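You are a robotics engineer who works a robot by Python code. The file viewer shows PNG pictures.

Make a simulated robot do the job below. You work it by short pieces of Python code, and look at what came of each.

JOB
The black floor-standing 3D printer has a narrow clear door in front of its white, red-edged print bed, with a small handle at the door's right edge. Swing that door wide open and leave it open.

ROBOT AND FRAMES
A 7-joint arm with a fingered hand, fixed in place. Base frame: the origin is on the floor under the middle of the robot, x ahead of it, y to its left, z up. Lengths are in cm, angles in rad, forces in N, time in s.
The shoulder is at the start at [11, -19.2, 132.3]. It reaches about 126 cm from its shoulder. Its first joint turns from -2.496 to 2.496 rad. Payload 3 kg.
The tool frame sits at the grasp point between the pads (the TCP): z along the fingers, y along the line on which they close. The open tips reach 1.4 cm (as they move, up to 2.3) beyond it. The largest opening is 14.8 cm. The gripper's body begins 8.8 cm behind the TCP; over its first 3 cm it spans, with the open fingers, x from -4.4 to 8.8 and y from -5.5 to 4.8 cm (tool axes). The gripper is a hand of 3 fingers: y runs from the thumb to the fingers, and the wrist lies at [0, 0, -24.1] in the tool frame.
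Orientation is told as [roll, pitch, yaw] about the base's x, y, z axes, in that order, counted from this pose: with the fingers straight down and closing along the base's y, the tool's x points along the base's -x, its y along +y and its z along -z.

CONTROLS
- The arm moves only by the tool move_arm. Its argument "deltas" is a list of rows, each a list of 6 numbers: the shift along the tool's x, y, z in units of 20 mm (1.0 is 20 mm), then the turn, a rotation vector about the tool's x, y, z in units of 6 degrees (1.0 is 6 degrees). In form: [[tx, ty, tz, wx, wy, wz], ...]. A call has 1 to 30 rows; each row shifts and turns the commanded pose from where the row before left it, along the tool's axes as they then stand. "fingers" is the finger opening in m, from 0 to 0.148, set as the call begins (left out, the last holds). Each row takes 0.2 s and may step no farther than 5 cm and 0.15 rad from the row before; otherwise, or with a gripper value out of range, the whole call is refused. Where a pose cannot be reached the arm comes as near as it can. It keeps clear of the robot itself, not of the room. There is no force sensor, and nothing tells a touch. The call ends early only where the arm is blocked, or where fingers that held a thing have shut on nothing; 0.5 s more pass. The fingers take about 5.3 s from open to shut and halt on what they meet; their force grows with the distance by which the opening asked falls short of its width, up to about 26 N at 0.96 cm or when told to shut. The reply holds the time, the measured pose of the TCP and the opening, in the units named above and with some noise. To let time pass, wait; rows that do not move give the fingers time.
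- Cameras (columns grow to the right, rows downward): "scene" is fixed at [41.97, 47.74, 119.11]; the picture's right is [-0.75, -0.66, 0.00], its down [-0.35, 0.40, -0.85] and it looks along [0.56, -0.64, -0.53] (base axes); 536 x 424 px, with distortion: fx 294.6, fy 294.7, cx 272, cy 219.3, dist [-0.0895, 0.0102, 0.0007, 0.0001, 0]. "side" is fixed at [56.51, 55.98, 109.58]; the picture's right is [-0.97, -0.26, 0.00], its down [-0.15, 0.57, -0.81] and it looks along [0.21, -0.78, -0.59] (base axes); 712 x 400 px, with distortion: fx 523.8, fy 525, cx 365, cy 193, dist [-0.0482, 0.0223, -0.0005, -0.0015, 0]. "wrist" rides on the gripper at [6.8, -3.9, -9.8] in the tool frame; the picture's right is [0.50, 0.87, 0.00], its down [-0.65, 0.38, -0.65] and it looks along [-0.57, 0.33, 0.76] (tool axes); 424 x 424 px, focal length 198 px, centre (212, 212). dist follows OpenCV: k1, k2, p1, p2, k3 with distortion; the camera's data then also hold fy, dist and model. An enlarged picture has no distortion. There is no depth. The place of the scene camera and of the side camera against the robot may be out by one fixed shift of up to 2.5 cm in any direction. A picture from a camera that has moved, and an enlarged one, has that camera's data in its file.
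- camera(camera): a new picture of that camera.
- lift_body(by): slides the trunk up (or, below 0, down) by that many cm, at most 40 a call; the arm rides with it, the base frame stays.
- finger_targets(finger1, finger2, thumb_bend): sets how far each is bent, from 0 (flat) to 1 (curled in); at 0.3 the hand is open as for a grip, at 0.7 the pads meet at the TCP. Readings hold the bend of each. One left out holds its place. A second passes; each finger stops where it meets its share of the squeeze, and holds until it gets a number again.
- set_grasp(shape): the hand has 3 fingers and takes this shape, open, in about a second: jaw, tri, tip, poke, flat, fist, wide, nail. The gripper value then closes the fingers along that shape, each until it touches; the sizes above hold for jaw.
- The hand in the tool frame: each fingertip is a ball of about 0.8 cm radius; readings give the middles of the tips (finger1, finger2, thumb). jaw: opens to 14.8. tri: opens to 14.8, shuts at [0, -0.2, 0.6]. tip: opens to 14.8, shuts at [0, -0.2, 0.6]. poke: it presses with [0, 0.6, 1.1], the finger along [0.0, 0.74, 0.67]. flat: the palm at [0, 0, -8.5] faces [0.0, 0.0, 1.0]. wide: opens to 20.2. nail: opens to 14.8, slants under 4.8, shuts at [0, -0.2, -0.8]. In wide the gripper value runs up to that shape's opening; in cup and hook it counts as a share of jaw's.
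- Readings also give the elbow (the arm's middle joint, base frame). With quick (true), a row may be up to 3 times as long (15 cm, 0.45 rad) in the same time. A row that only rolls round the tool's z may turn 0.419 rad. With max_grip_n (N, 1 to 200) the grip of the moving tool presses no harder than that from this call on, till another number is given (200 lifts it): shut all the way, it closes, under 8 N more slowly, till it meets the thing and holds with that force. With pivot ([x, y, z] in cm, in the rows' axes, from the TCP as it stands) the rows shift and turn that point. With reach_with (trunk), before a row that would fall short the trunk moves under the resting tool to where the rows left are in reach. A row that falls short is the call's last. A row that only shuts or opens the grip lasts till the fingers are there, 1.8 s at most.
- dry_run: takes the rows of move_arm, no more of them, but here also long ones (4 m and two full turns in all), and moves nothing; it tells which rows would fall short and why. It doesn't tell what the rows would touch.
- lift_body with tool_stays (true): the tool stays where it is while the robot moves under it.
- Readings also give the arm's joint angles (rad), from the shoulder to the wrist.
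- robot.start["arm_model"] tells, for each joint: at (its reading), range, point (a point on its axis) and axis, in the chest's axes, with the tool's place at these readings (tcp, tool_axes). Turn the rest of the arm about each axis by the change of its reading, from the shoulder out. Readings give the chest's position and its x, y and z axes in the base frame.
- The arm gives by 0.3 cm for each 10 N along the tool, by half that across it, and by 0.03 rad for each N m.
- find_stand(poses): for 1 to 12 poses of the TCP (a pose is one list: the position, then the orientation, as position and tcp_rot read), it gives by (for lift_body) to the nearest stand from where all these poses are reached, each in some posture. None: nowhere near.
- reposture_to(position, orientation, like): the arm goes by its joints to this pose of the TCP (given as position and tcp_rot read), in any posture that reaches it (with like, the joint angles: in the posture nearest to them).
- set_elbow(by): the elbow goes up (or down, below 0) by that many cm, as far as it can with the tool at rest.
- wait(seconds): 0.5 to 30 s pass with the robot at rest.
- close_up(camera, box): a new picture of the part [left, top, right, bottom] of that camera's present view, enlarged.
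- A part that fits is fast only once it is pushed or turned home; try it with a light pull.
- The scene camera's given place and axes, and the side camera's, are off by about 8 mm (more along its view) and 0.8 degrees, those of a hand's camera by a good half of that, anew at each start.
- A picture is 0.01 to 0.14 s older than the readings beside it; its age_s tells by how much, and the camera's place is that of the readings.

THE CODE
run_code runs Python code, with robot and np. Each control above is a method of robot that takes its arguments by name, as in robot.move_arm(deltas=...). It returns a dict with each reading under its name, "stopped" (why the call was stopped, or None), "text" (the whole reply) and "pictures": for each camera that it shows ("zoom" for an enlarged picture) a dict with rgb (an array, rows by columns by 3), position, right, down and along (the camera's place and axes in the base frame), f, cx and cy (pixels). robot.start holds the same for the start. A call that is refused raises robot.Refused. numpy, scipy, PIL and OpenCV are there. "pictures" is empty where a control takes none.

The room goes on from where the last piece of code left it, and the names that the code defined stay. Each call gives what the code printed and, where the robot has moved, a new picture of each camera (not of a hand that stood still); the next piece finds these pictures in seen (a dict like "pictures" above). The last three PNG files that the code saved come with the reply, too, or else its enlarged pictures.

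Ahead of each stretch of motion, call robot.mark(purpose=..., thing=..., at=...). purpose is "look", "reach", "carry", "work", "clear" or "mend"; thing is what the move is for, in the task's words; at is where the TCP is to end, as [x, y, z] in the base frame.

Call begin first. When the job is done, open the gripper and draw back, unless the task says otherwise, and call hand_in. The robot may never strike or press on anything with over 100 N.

Request:
begin()

```text
The code runs in /workdir/runs/start0.
clock: 0.0
position: [57.02, -17.14, 72.88]
tcp_rot: [0.001, 0.001, 0.0]
finger_gap: 14.78
shape: jaw
bend: [0.3, 0.3, 0.3]
fingertips: [[7.07, 4.14, 0.6], [-7.05, 4.11, 0.55], [0.06, -8.23, 0.69]]
joint angles: [-0.072, 0.131, 0.63, 0.583, 1.635, -0.688, -0.663]
elbow: [41.1, -37.77, 97.57]
trunk travel left (down, up): [-44.0, 45.0]
chest position: [0.18, -0.21, 123.72]
chest axes: [[1.0, 0.0004, -0.0013], [-0.0004, 1.0, 0.0016], [0.0013, -0.0016, 1.0]]
at 0 s; pictures: scene, wrist, side
```

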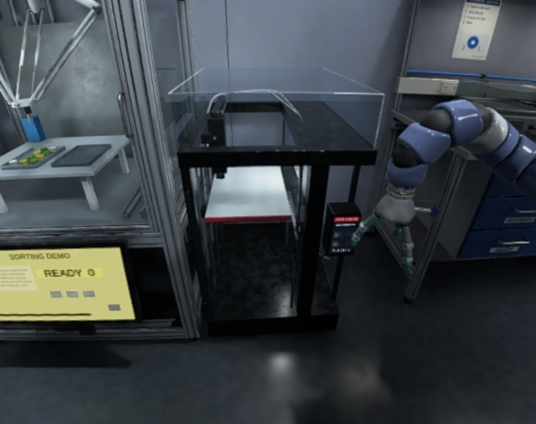

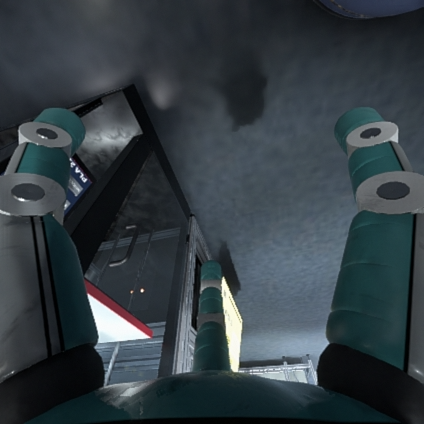

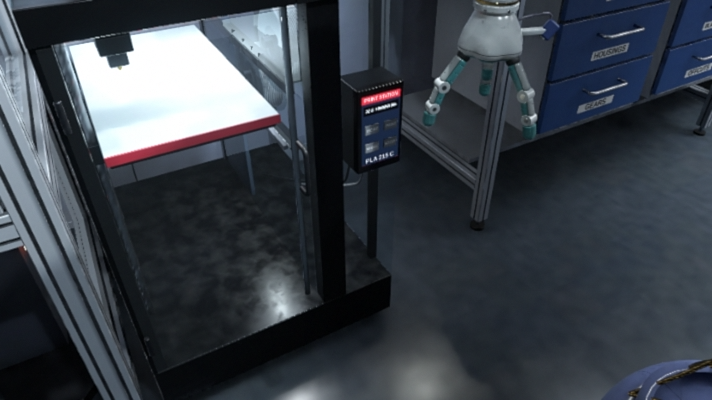

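```python
print(robot.start.keys())
print(robot.start['arm_model'])
from PIL import Image
for k,v in robot.start['pictures'].items():
    print(k,{a:b for a,b in v.items() if a!='rgb'})
z1=robot.close_up(camera='side',box=[255,100,375,220])
z2=robot.close_up(camera='scene',box=[160,130,380,350])
z3=robot.close_up(camera='wrist',box=[70,180,210,320])
```

```text
dict_keys(['stopped', 'text', 'clock', 'position', 'tcp_rot', 'finger_gap', 'shape', 'bend', 'fingertips', 'joint angles', 'elbow', 'trunk travel left (down, up)', 'chest position', 'chest axes', 'pictures', 'arm_model'])
{'at': [-0.07156, 0.13055, 0.62971, 0.58242, 1.63485, -0.68696, -0.66235], 'range': [[-2.46091, 2.46091], [-0.41888, 0.64577], [-0.62832, 0.62832], [-0.29671, 0.64577], [-2.86234, 2.86234], [-0.68068, 0.68068], [-3.00197, 3.00197]], 'point': [[10.83, -18.99, 8.55], [13.94, -18.81, -15.52], [19.77, -23.11, -28.8], [40.78, -37.2, -25.93], [45.08, -31.65, -22.18], [56.66, -16.81, -26.69], [56.68, -16.82, -32.69]], 'axis': [[0.0013, -0.0016, -1.0], [0.2145, -2.9923, 0.0051], [-1.843, -0.1334, -0.7652], [-1.3661, -1.3201, 3.5201], [0.5411, 0.6965, 0.4712], [2.3663, -1.8441, 0.0086], [0.0026, -0.0013, -1.0]], 'slides': [False, False, False, False, False, False, False], 'tcp': [56.73, -16.85, -50.76], 'tool_axes': [[-1.0, -0.0004, -0.0026], [-0.0004, 1.0, -0.0013], [0.0026, -0.0013, -1.0]]}
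scene {'position': array([ 41.97,  47.74, 119.11]), 'right': array([-0.7526, -0.6585,  0.    ]), 'down': array([-0.3506,  0.4007, -0.8465]), 'along': array([ 0.5574, -0.6371, -0.5324]), 'f': 294.6, 'cx': 272.0, 'cy': 219.3, 'fy': 294.7, 'dist': array([-0.0895,  0.0102,  0.0007,  0.0001,  0.    ]), 'model': 'radial', 'age_s': 0.086}
wrist {'position': array([ 50.05, -20.97,  82.52]), 'right': array([-0.501 ,  0.8654,  0.0025]), 'down': array([0.6552, 0.3774, 0.6544]), 'along': array([ 0.5655,  0.3295, -0.7562]), 'f': 198.3, 'cx': 212.0, 'cy': 212.0, 'age_s': 0.108}
side {'position': array([ 56.51,  55.98, 109.58]), 'right': array([-0.9663, -0.2573,  0.    ]), 'down': array([-0.1512,  0.568 , -0.809 ]), 'along': array([ 0.2082, -0.7818, -0.5877]), 'f': 523.8, 'cx': 365.0, 'cy': 193.0, 'fy': 525.0, 'dist': array([-0.0482,  0.0223, -0.0005, -0.0015,  0.    ]), 'model': 'radial', 'age_s': 0.088}
at 0 s; pictures: 002_zoom.png, 003_zoom.png, 004_zoom.png
```

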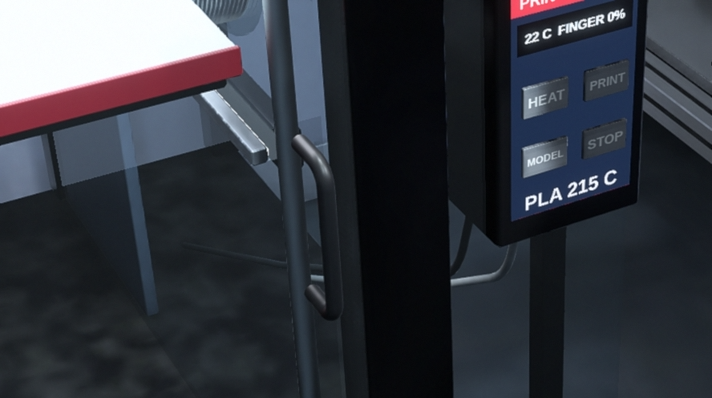

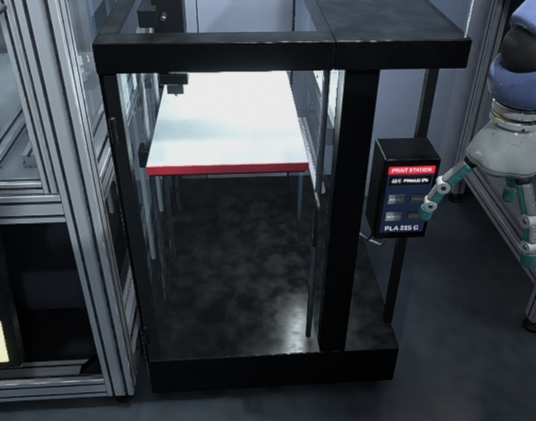

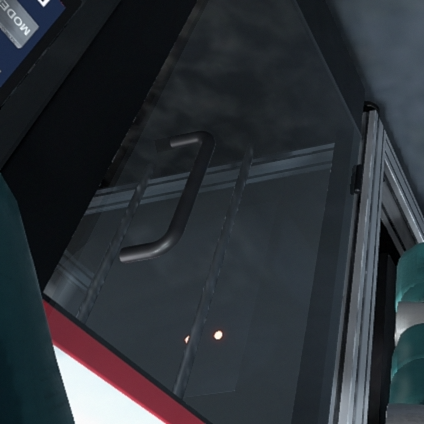

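```python
import cv2
def zs(cam,box,name,gamma=0.55,sc=2):
    z=robot.close_up(camera=cam,box=box)['pictures']['zoom']
    im=(255*(z['rgb']/255.)**gamma).astype(np.uint8)
    im=cv2.resize(im,None,fx=sc,fy=sc,interpolation=cv2.INTER_CUBIC)
    Image.fromarray(im).save(name+'.png')
    z=dict(z); z['sc']=sc
    return z
def ray(p,u,v):
    sc=p.get('sc',1)
    u=(u+.5)/sc-.5; v=(v+.5)/sc-.5
    if 'dist' in p and p['dist'] is not None:
        K=np.array([[p['f'],0,p['cx']],[0,p.get('fy',p['f']),p['cy']],[0,0,1]])
        x,y=cv2.undistortPoints(np.array([[[u,v]]],float),K,np.array(p['dist']))[0,0]
    else:
        x=(u-p['cx'])/p['f']; y=(v-p['cy'])/p.get('fy',p['f'])
    d=np.array(p['along'])+x*np.array(p['right'])+y*np.array(p['down'])
    return np.array(p['position'],float),d/np.linalg.norm(d)
def tri(*rs):
    A=np.zeros((3,3));b=np.zeros(3)
    for o,d in rs:
        M=np.eye(3)-np.outer(d,d);A+=M;b+=M@o
    X=np.linalg.solve(A,b)
    return X.round(2),[round(float(np.linalg.norm(np.cross(X-o,d))),2) for o,d in rs]
def proj(p,X):
    q=np.array(X,float)-np.array(p['position'])
    x=q@np.array(p['right']);y=q@np.array(p['down']);z=q@np.array(p['along'])
    x/=z;y/=z
    if 'dist' in p and p['dist'] is not None:
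        k1,k2,p1,p2,k3=p['dist'];r2=x*x+y*y;f=1+k1*r2+k2*r2**2+k3*r2**3
        x,y=x*f+2*p1*x*y+p2*(r2+2*x*x),y*f+p1*(r2+2*y*y)+2*p2*x*y
    sc=p.get('sc',1)
    return np.array([(p['cx']+p['f']*x+.5)*sc-.5,(p['cy']+p.get('fy',p['f'])*y+.5)*sc-.5])
sH=zs('side',[245,130,365,197],'sH',sc=1.5)
cH=zs('scene',[260,190,350,261],'cH')
wH=zs('wrist',[90,210,162,282],'wH')
print({a:b for a,b in sH.items() if a!='rgb'})
```

```text
{'position': array([ 56.51,  55.98, 109.58]), 'right': array([-0.9663, -0.2573,  0.    ]), 'down': array([-0.1512,  0.568 , -0.809 ]), 'along': array([ 0.2082, -0.7818, -0.5877]), 'f': 3102.9, 'cx': 711.9, 'cy': 373.5, 'age_s': 0.088, 'sc': 1.5}
at 0 s; pictures: sH.png, cH.png, wH.png
```

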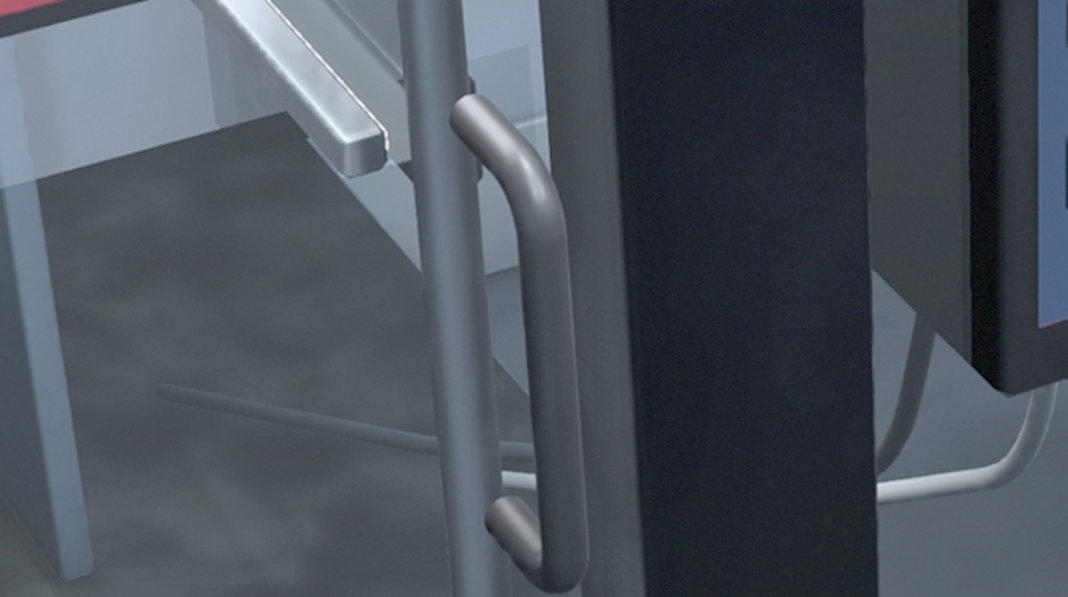

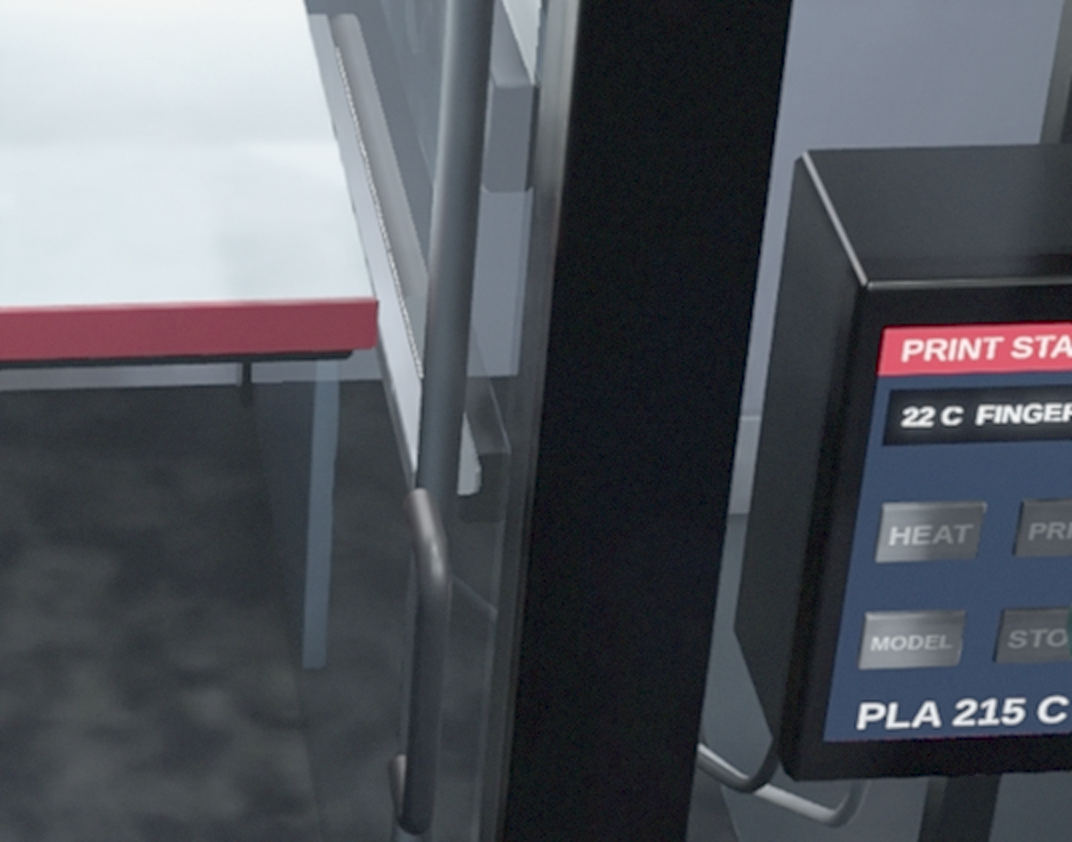

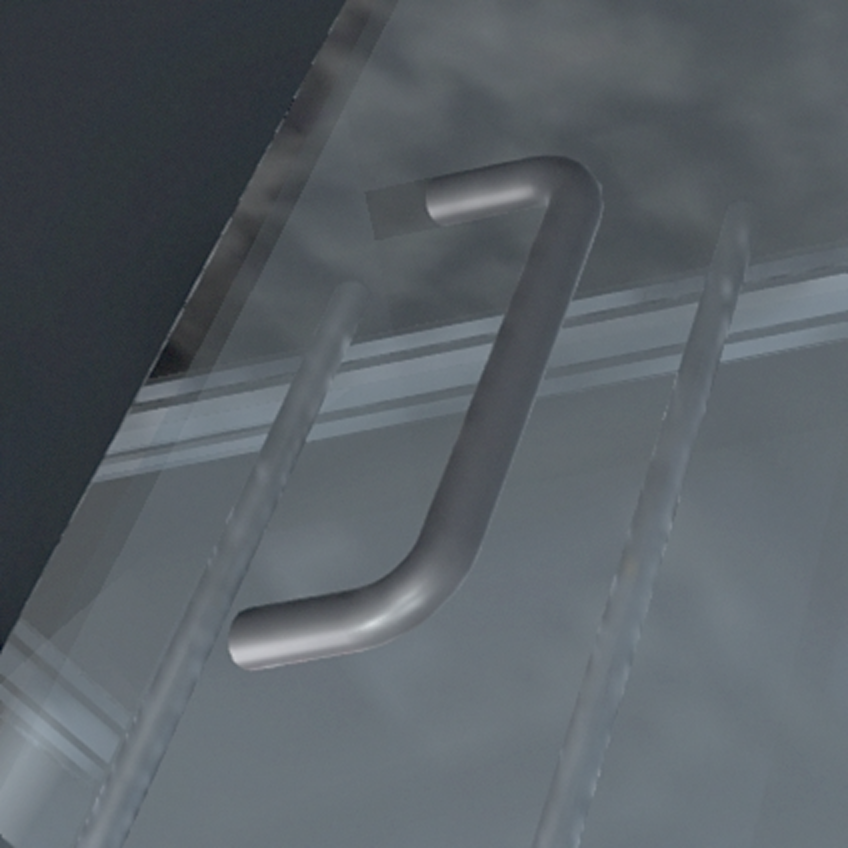

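```python
top=[ray(sH,465,110),ray(cH,418,497),ray(wH,240,640)]
bot=[ray(sH,499,512),ray(cH,399,765),ray(wH,435,202)]
for n,r in (('top',top),('bot',bot)):
    print(n,tri(*r),tri(r[0],r[1]),tri(r[0],r[2]),tri(r[1],r[2]))
# virtual corners
tc=[ray(sH,538,182),ray(cH,433,562),ray(wH,430,605)]
bc=[ray(sH,567,590),ray(cH,414,832),ray(wH,585,170)]
for n,r in (('topc',tc),('botc',bc)):
    print(n,tri(*r),tri(r[0],r[1]),tri(r[0],r[2]),tri(r[1],r[2]))
sG=zs('side',[0,0,356,200],'sG',sc=2)
sG2=zs('side',[50,200,406,400],'sG2',sc=2)
cG=zs('scene',[130,140,380,338],'cG',sc=2.5)
```

```text
top (array([ 90.81, -21.76,  59.79]), [0.65, 1.2, 1.07]) (array([ 88.45, -17.2 ,  63.65]), [0.5, 0.5]) (array([ 89.97, -21.74,  59.7 ]), [0.59, 0.59]) (array([ 91.82, -21.92,  59.05]), [0.99, 0.99])
bot (array([ 90.8 , -21.79,  49.45]), [0.62, 1.41, 1.27]) (array([ 88.25, -16.65,  54.48]), [0.54, 0.54]) (array([ 89.91, -21.79,  49.39]), [0.66, 0.66]) (array([ 91.77, -21.96,  48.52]), [1.22, 1.22])
topc (array([ 88.23, -19.2 ,  59.9 ]), [0.66, 1.31, 1.22]) (array([ 85.98, -14.61,  63.95]), [0.53, 0.53]) (array([ 87.37, -19.21,  59.78]), [0.67, 0.67]) (array([ 89.19, -19.3 ,  59.15]), [1.14, 1.14])
botc (array([ 88.32, -19.39,  49.53]), [0.59, 1.48, 1.31]) (array([ 85.95, -14.37,  54.6 ]), [0.59, 0.59]) (array([ 87.43, -19.41,  49.43]), [0.65, 0.65]) (array([ 89.2 , -19.5 ,  48.68]), [1.3, 1.3])
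at 0 s; pictures: sG.png, sG2.png, cG.png
```

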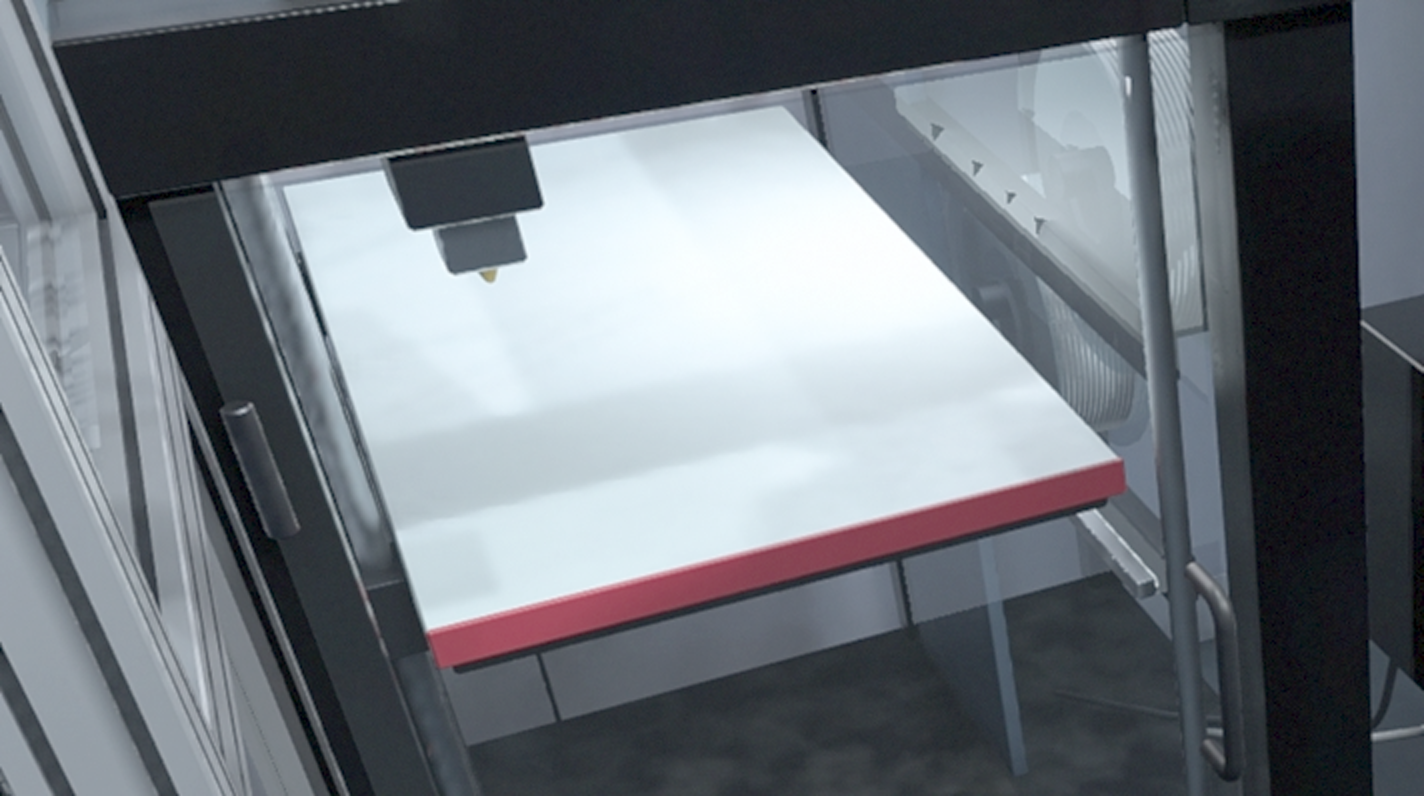

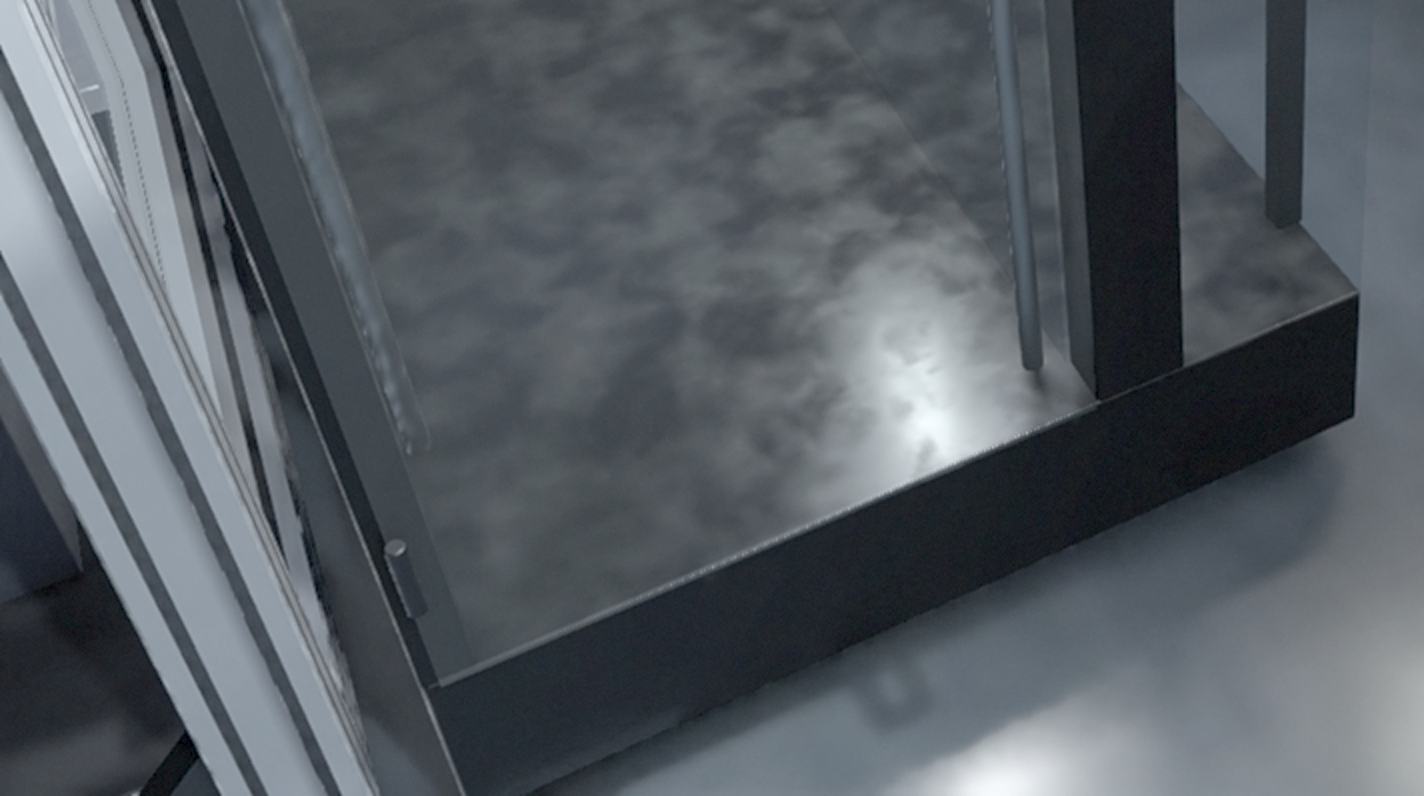

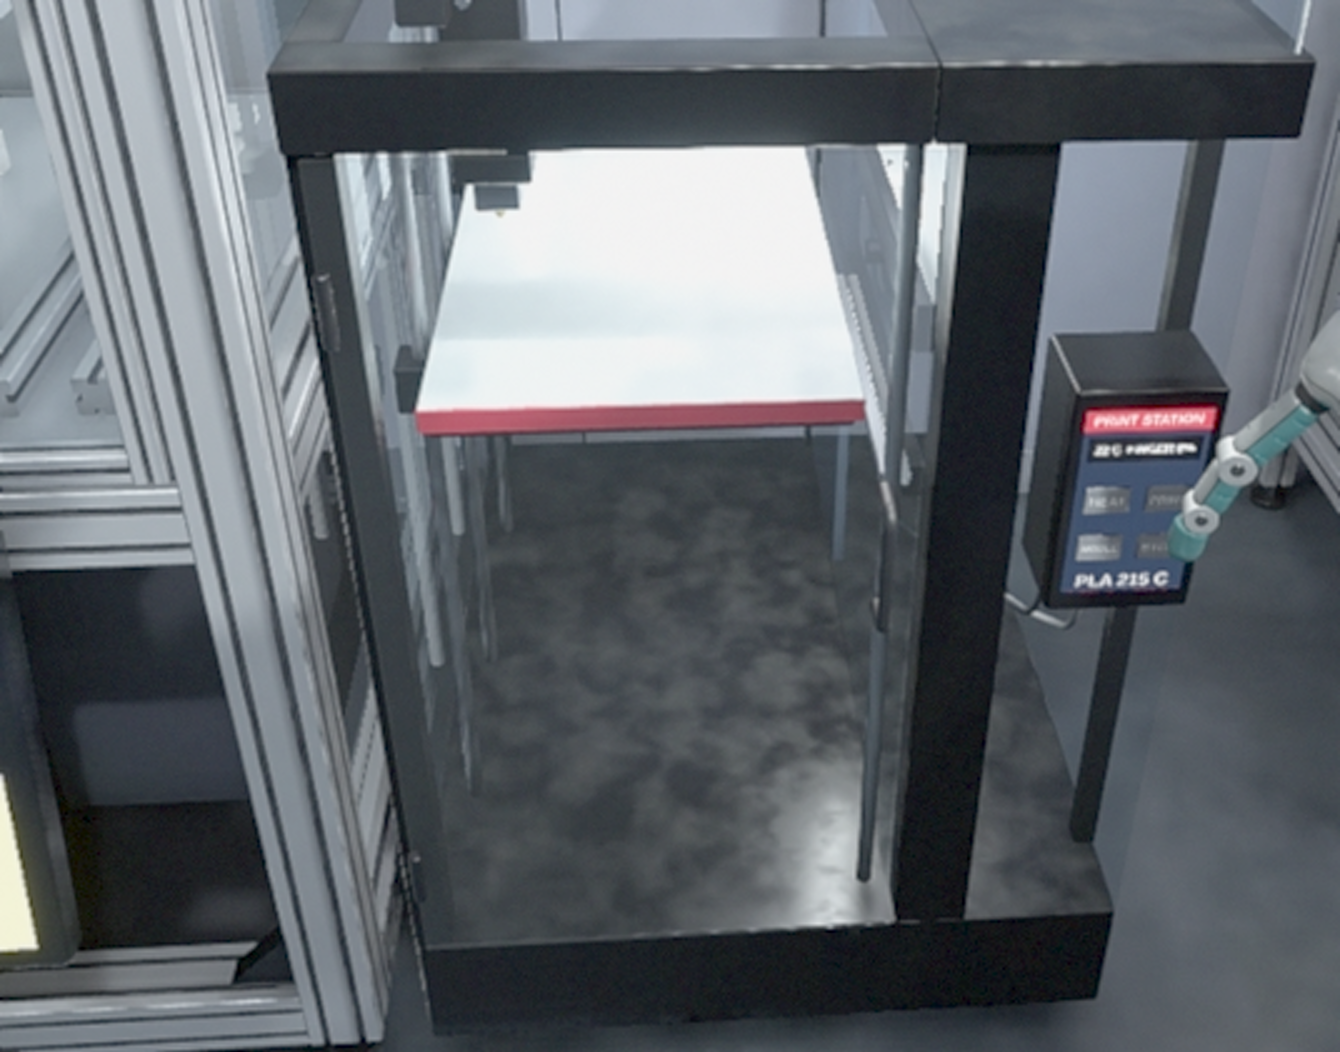

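```python
sF=zs('side',[370,30,590,154],'sF',sc=2)
cF=zs('scene',[325,190,435,277],'cF',sc=2.5)
wG=zs('wrist',[40,70,260,290],'wG',sc=3)
P=robot.start['pictures']
from scipy.spatial.transform import Rotation as Rot
R0=np.diag([-1.,1,-1])
def Rof(rpy): return Rot.from_euler('xyz',rpy).as_matrix()@R0
def rpy(R): return Rot.from_matrix(R@R0.T).as_euler('xyz')
s=robot.start
tips=np.array(s['position'])+np.array(s['fingertips'])@Rof(s['tcp_rot']).T
for t in tips: print(t,proj(sF,t),proj(cF,t),proj(P['wrist'],t))
```

```text
[ 49.94940768 -12.99940207  72.2912106 ] [1046.09429895  685.17285088] [1095.15821027  986.82987879] [345.21907629 139.80515726]
[ 64.06945059 -13.02945206  72.32706055] [422.01432083 605.42533512] [438.13883259 695.87133196] [210.07182389 271.88496404]
[ 56.9593018  -25.36930589  72.1818307 ] [767.30175709 422.60697774] [964.35673008 578.98333354] [ 71.2251878 136.7621053]
at 0 s; pictures: sF.png, cF.png, wG.png
```

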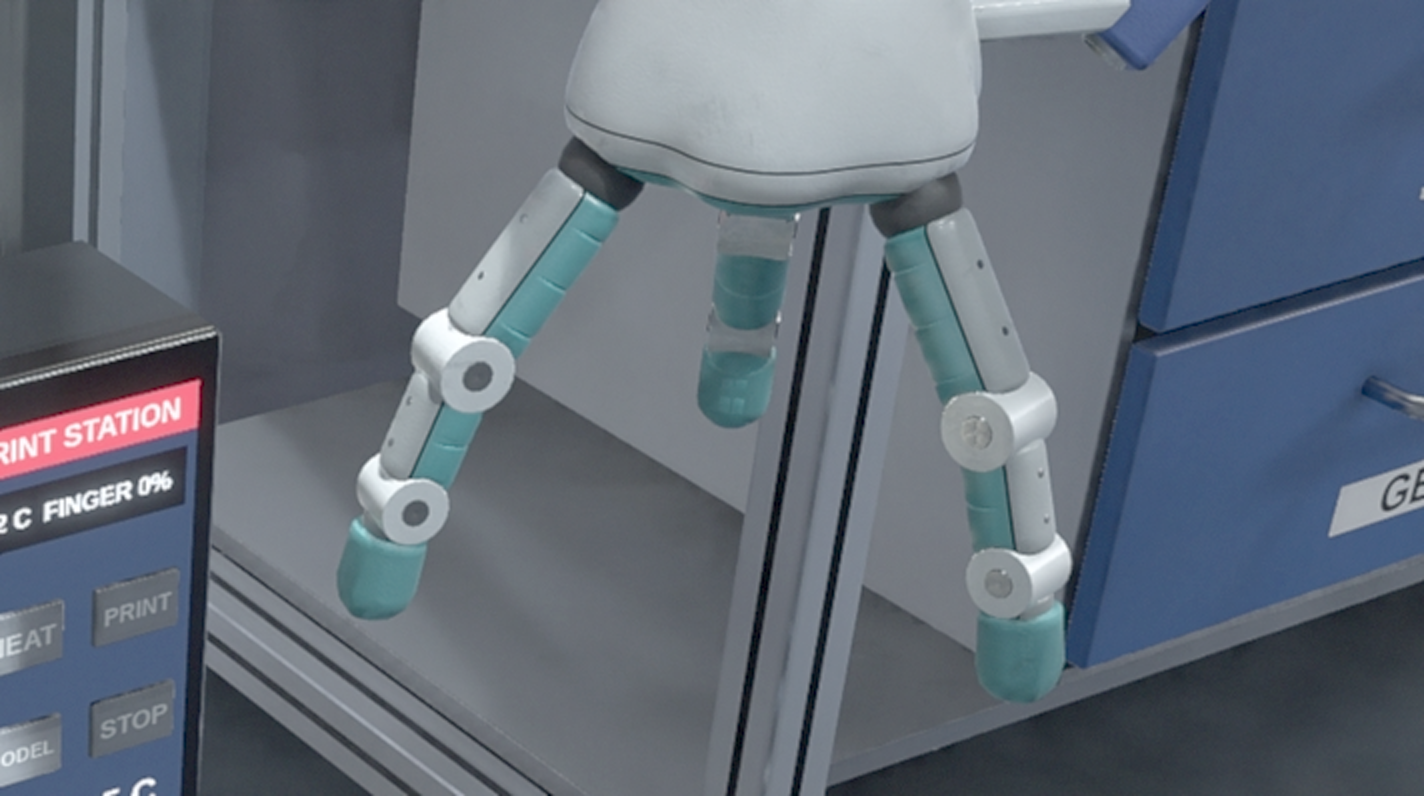

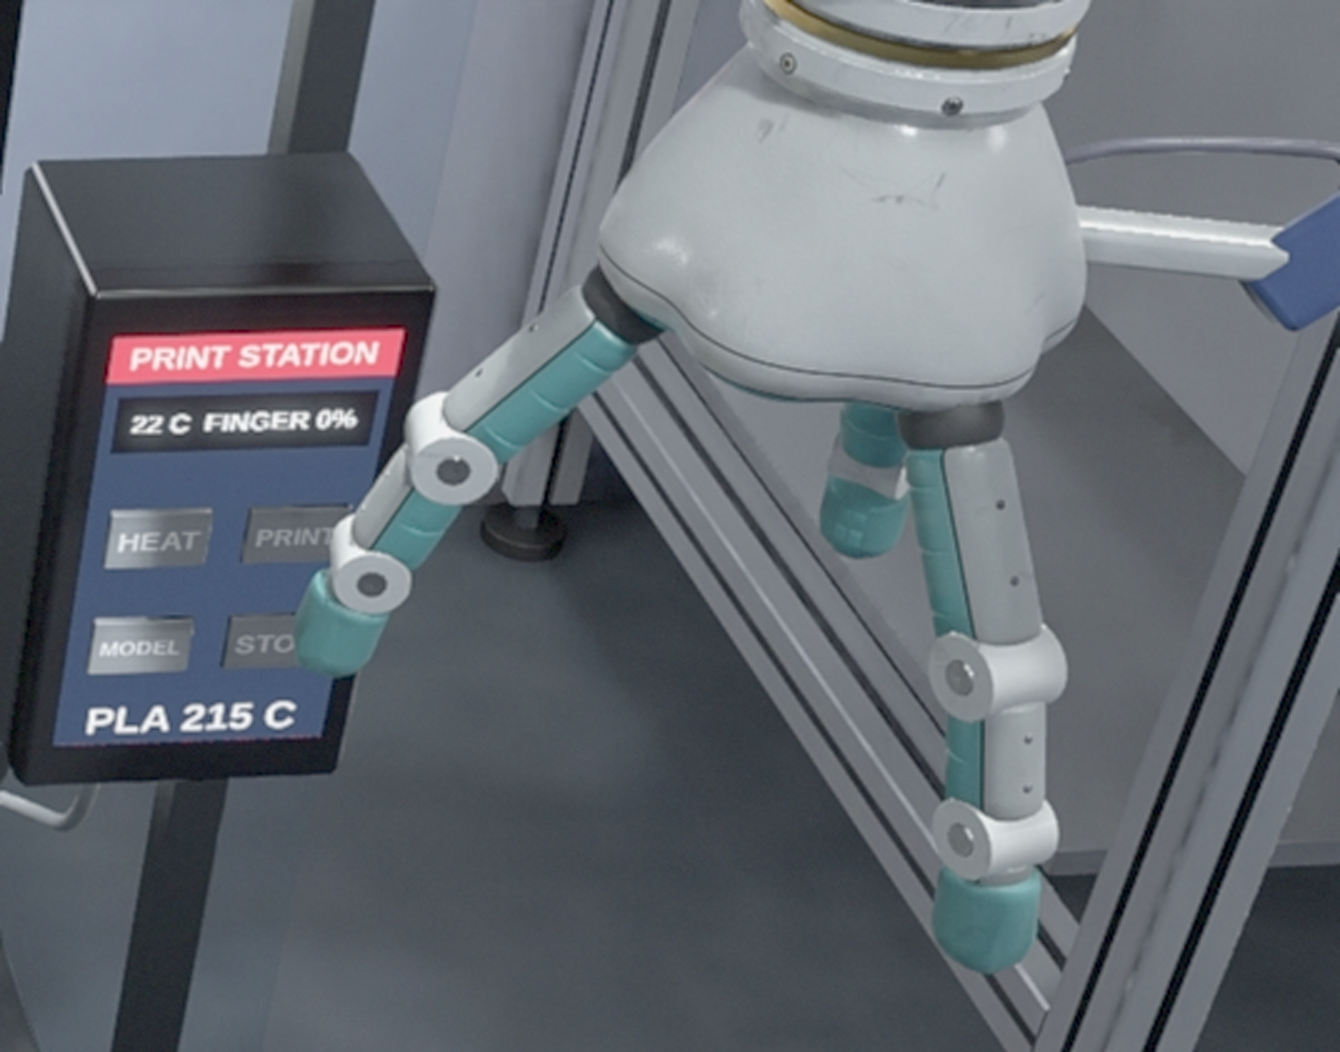

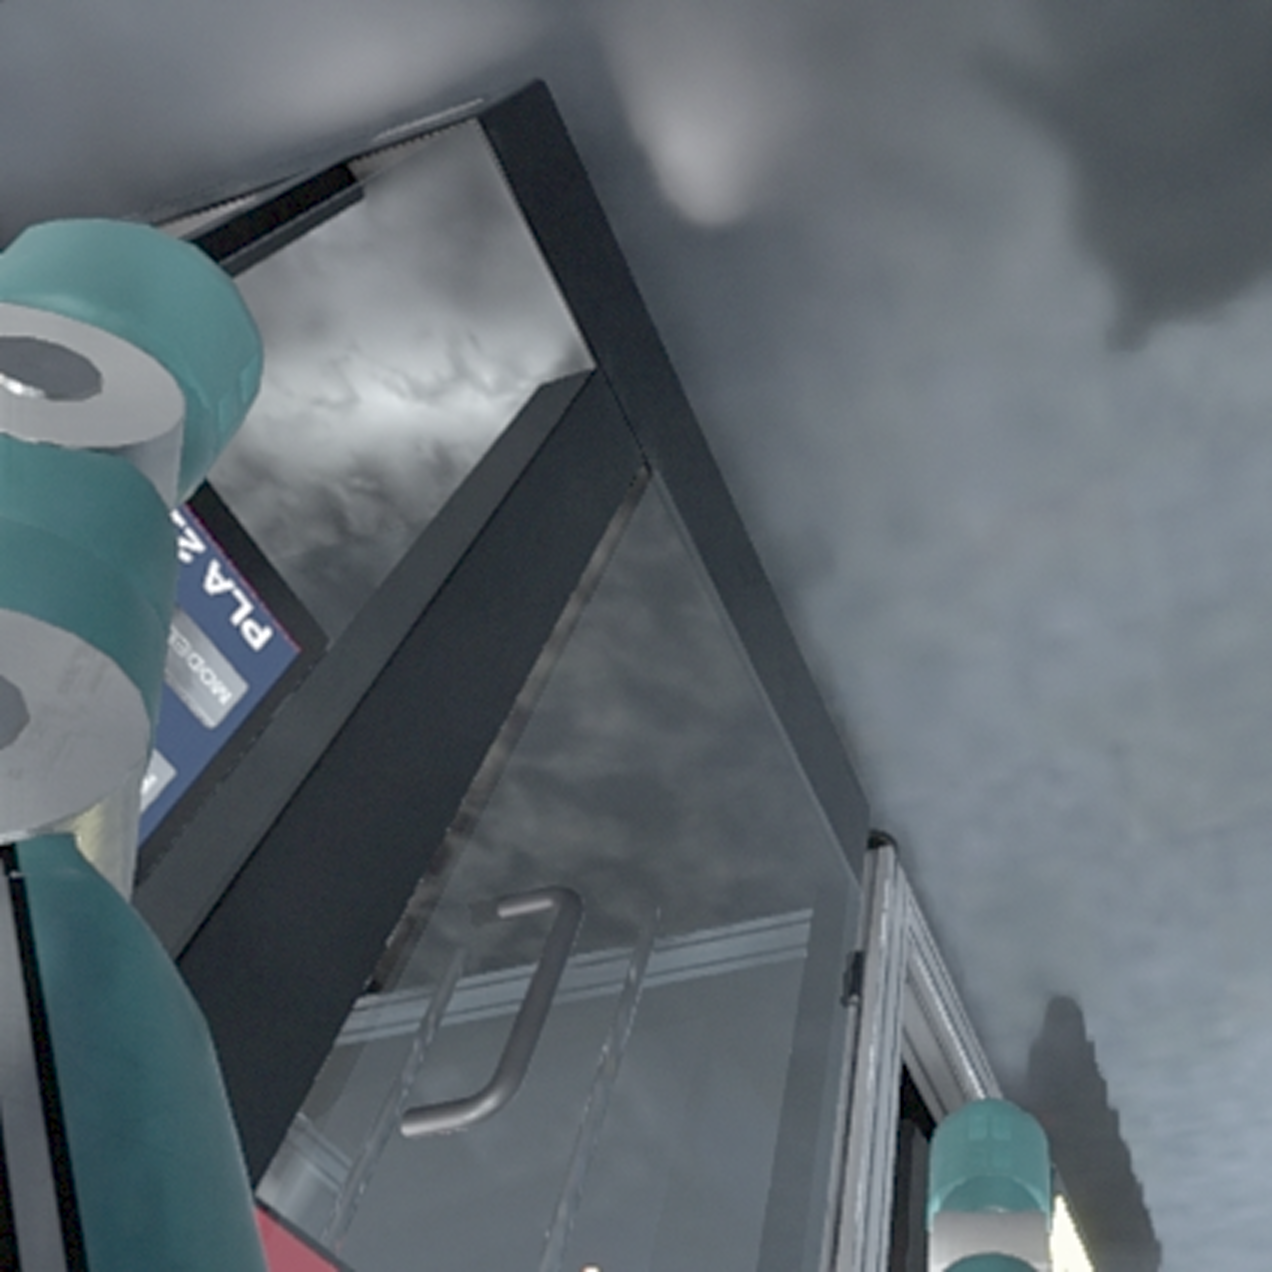

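```python
wG2=zs('wrist',[80,260,220,400],'wG2',sc=2.5)
cG2=zs('scene',[160,160,250,231],'cG2',sc=2)
cA=zs('scene',[0,0,536,424],'cA',sc=2.5)
```

```text
at 0 s; pictures: wG2.png, cG2.png, cA.png
```

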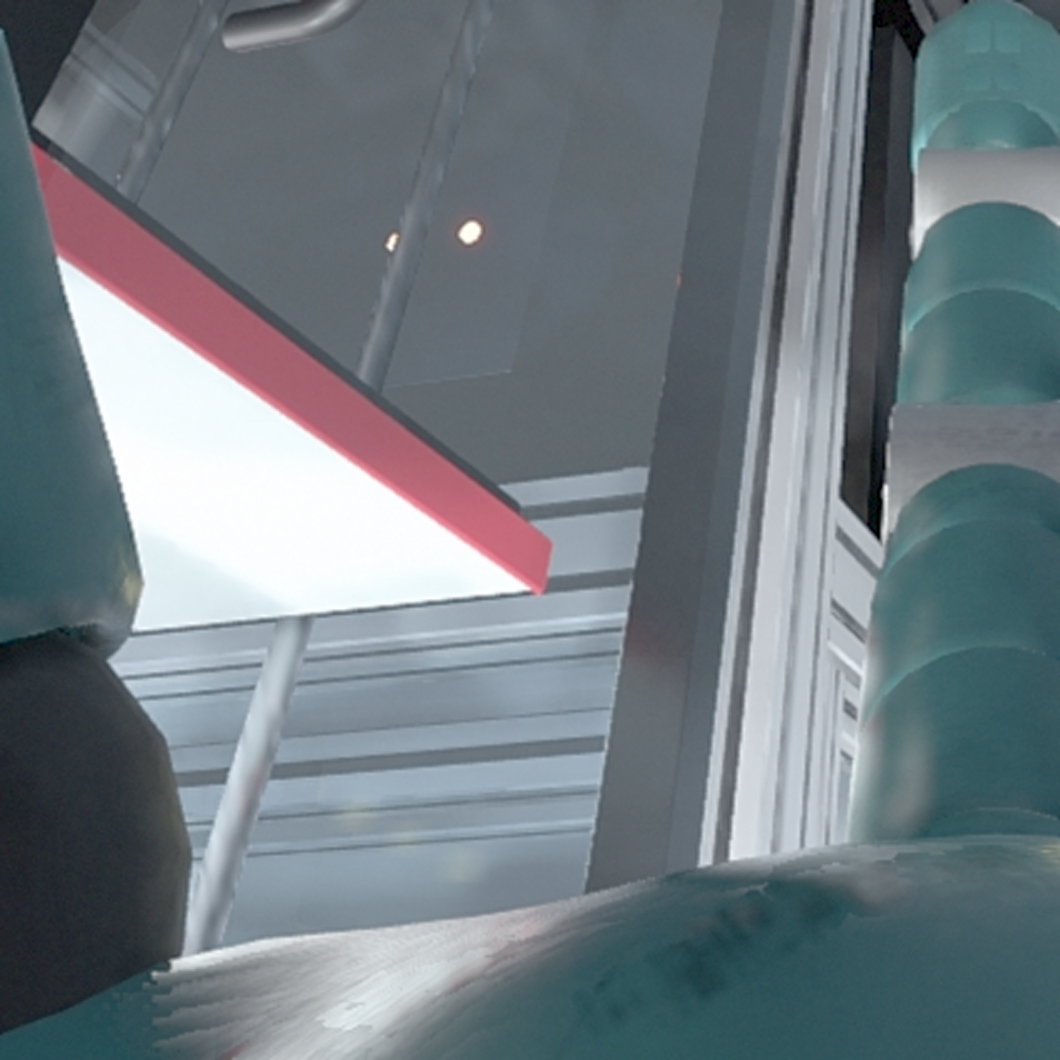

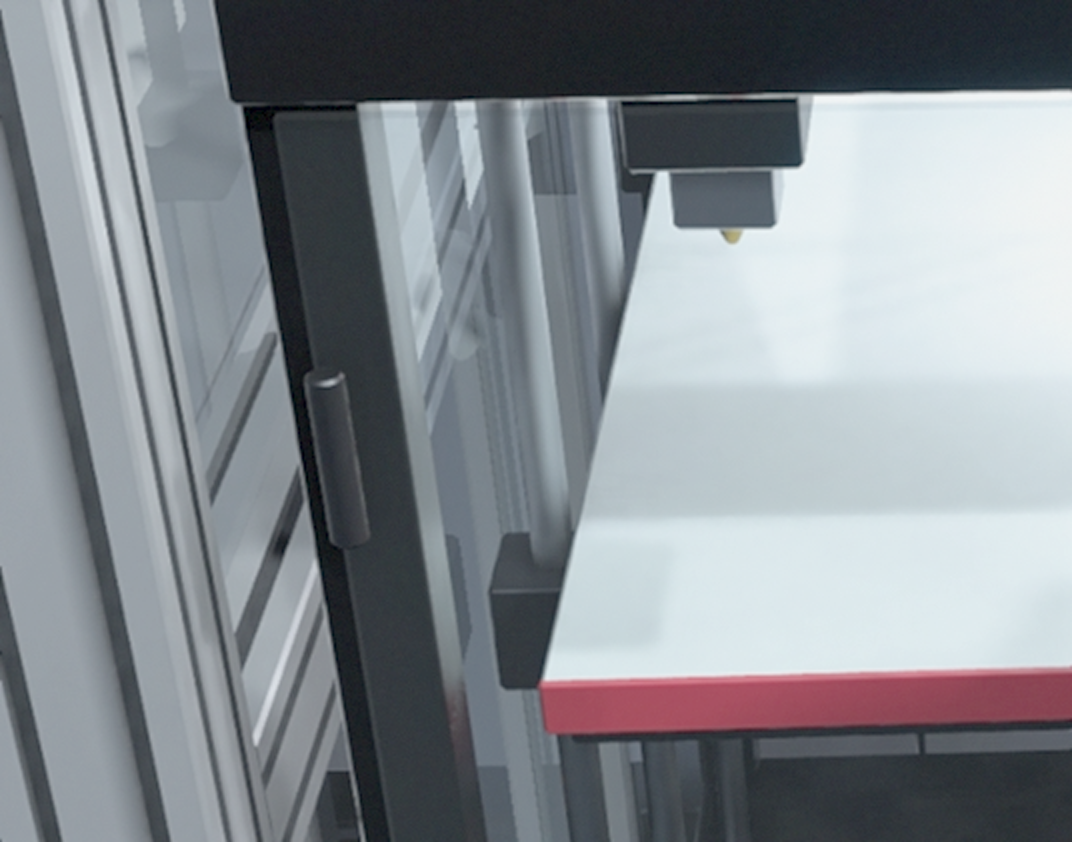

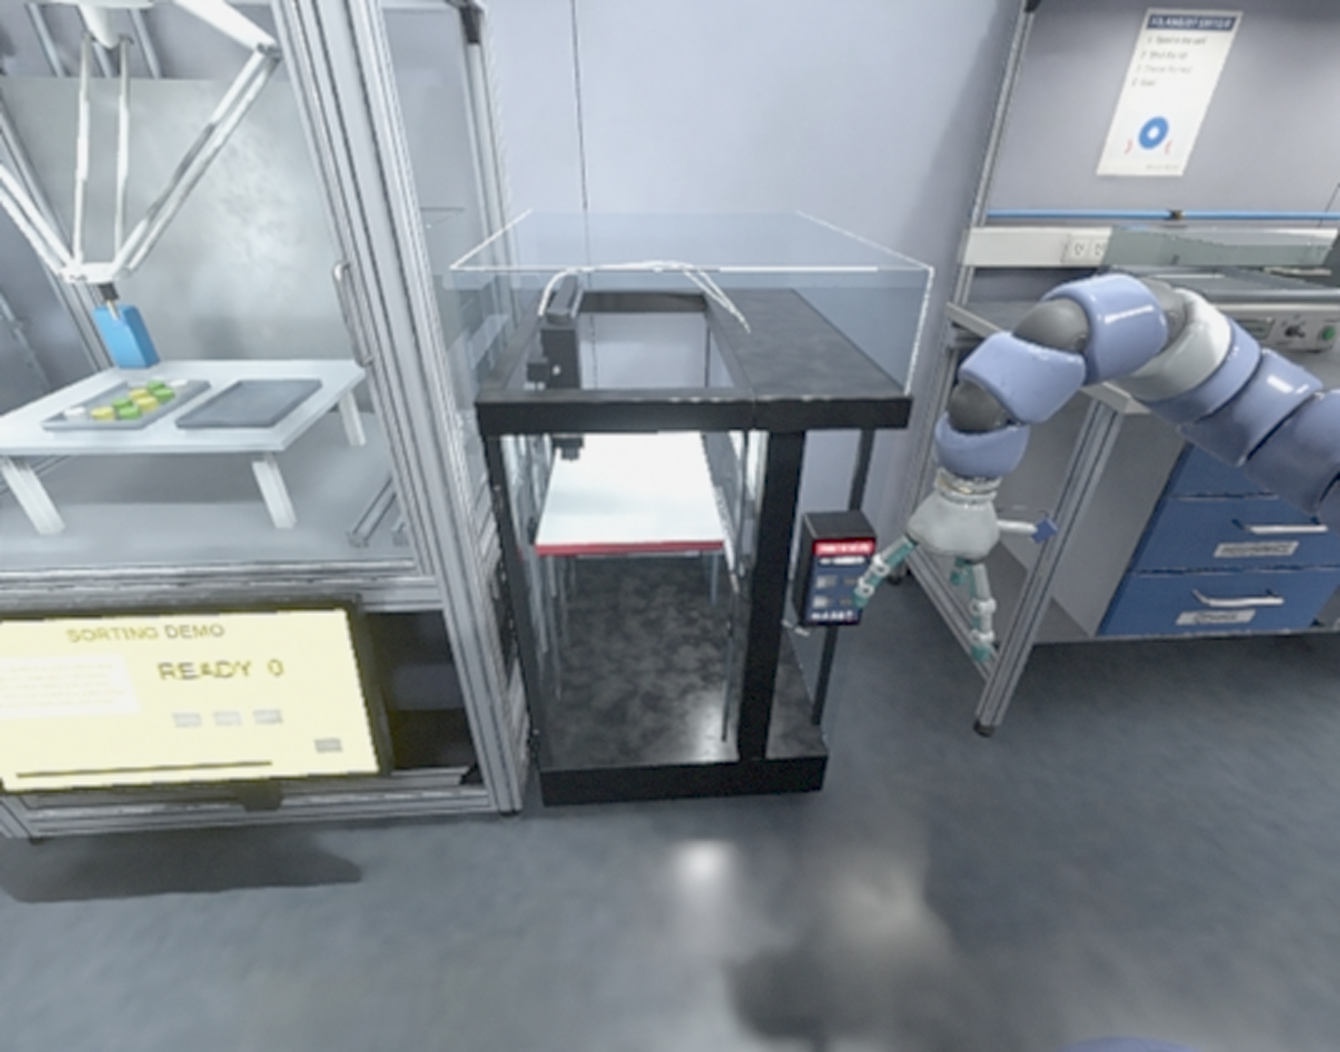

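```python
from scipy.optimize import least_squares
for p in (sH,sG,sG2,sF): p['cam']='side'
for p in (cH,cG,cG2,cF,cA): p['cam']='scene'
for p in (wH,wG,wG2): p['cam']='wrist'
OBS={
'f1':[(sF,1019,664),(cF,985,928)],'f2':[(sF,377,583),(cF,337,637)],'th':[(sF,733,394),(cF,861,520)],
'htop':[(sH,465,110),(cH,418,497),(wH,240,640)],'hbot':[(sH,499,512),(cH,399,765),(wH,435,202)],
'htopc':[(sH,538,182),(cH,433,562),(wH,430,605)],'hbotc':[(sH,567,590),(cH,414,832),(wH,585,170)],
'btr':[(sG2,1358,293),(cG,1112,911),(wG,479,118)],'bbr':[(sG2,1354,416),(cG,1096,996),(wG,543,78)],
'pbr':[(sG2,1183,367),(cG,964,917),(wG,595,368)],'pbl':[(sG2,1097,402),(cG,895,920),(wG,648,466)],
'scr':[(sH,1039,326),(cH,824,741),(wG,299,651)],
'bedl':[(sG,428,631),(cG2,540,683),(wG2,543,595)],'bedlb':[(sG,440,668),(cG2,548,733),(wG2,553,541)],'bedr':[(sG,1123,460),(cH,377,298)],
'uht':[(sG,237,408),(cG2,324,378)],'uhb':[(sG,286,532),(cG2,350,540)],
'lht':[(sG2,396,548),(cG,414,858),(wG,848,1003)],
'noz':[(sG,490,281),(cG2,732,243)],'btl':[(sG2,432,686),(cG,425,947)],
'tbl':[(sG,117,198),(cG2,232,102)],'ttl':[(sG,54,45),(cG,268,74)],
'box':[(sF,217,331),(cF,435,288)],'rod':[(sG2,1033,367),(cG,863,879)],
'doortl':[(sG,149,203),(cG2,273,114)],
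}
KNOWN={'f1':tips[0],'f2':tips[1],'th':tips[2]}
def corr(p,x):
    c=p['cam'];i={'side':0,'scene':6,'wrist':12}[c]
    M=np.array([p['right'],p['down'],p['along']],float).T
    q=dict(p); M2=M@Rot.from_rotvec(x[i+3:i+6]).as_matrix()
    q['position']=np.array(p['position'])+M@x[i:i+3]+(x[18:21] if c!='wrist' else 0)
    q['right'],q['down'],q['along']=M2.T
    return q
def BA(verbose=True):
    names=list(OBS)
    x0=np.concatenate([np.zeros(21)]+[KNOWN[n] if n in KNOWN else tri(*[ray(*o) for o in OBS[n]])[0] for n in names])
    def res(x):
        X={n:x[21+3*i:24+3*i] for i,n in enumerate(names)}
        r=[];cache={}
        for n in names:
            for p,u,v in OBS[n]:
                if id(p) not in cache: cache[id(p)]=corr(p,x)
                sig=max(2.0,0.0007*p['f']*p.get('sc',1))*(2 if n in KNOWN or n.endswith('c') else 1)
                r+=list((proj(cache[id(p)],X[n])-[u,v])/sig)
            if n in KNOWN: r+=list((X[n]-KNOWN[n])/0.15)
        for i,k in ((0,1),(6,1),(12,.55)):
            r+=list(x[i:i+3]/(np.array([.45,.45,.8])*k))+list(x[i+3:i+6]/(0.009*k))
        r+=list(x[18:21]/1.3)
        for a,b in (('uht','lht'),('htop','hbot'),('btr','bbr'),('uht','uhb')): r+=list((X[a]-X[b])[:2]/0.1)
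        for a,b in (('btr','btl'),('btr','pbr'),('btr','pbl'),('btr','rod'),('bedl','bedr')): r.append((X[a]-X[b])[2]/0.1)
        return np.array(r)
    so=least_squares(res,x0,loss='soft_l1',x_scale='jac')
    x=so.x;X={n:x[21+3*i:24+3*i] for i,n in enumerate(names)}
    C=np.linalg.inv(so.jac.T@so.jac);sd=np.sqrt(np.diag(C))
    if verbose:
        print(so.cost,x[:21].round(3))
        for i,n in enumerate(names): print(n,X[n].round(2),sd[21+3*i:24+3*i].round(2))
    return x,X
xc,X=BA()
```

```text
15.994669963162629 [-0.018 -0.061  0.703  0.001  0.005  0.001  0.037  0.123 -0.396 -0.007
  0.015 -0.005 -0.109  0.2    0.236 -0.006  0.005  0.001 -0.665 -0.612
 -0.91 ]
f1 [ 49.85 -12.98  72.25] [0.14 0.14 0.13]
f2 [ 64.08 -13.02  72.3 ] [0.13 0.14 0.12]
th [ 56.97 -25.39  72.25] [0.11 0.14 0.13]
htop [ 88.36 -21.22  60.31] [0.42 0.34 0.34]
hbot [ 88.36 -21.2   50.31] [0.43 0.35 0.46]
htopc [ 85.92 -18.8   60.31] [0.4  0.32 0.34]
hbotc [ 86.04 -18.93  50.32] [0.41 0.34 0.46]
btr [ 73.13 -37.28  15.52] [0.35 0.61 1.02]
bbr [ 73.13 -37.33   4.03] [0.36 0.62 1.22]
pbr [ 82.25 -28.41  15.51] [0.43 0.52 1.02]
pbl [ 86.34 -24.05  15.64] [0.48 0.5  1.02]
scr [ 78.66 -29.84  51.26] [0.32 0.41 0.45]
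bedl [114.46  -3.32  63.64] [0.78 0.4  0.39]
bedlb [114.48  -3.35  61.83] [0.78 0.4  0.41]
bedr [ 92.82 -24.81  63.61] [0.52 0.46 0.4 ]
uht [112.48   3.4   77.02] [0.77 0.46 0.3 ]
uhb [112.46   3.4   72.17] [0.77 0.47 0.33]
lht [112.47   3.36  27.37] [0.77 0.47 0.87]
noz [113.19 -10.98  75.72] [0.88 0.6  0.42]
btl [113.71   3.1   15.52] [0.82 0.51 1.02]
tbl [113.01   4.37  84.77] [0.87 0.55 0.36]
ttl [113.6    3.93  89.31] [0.93 0.62 0.36]
box [ 72.21 -36.32  67.53] [0.29 0.65 0.39]
rod [ 91.03 -25.99  15.52] [0.53 0.54 1.02]
doortl [112.93   3.36  84.21] [0.84 0.52 0.34]
at 0 s; pictures: none, as the robot has not moved
```

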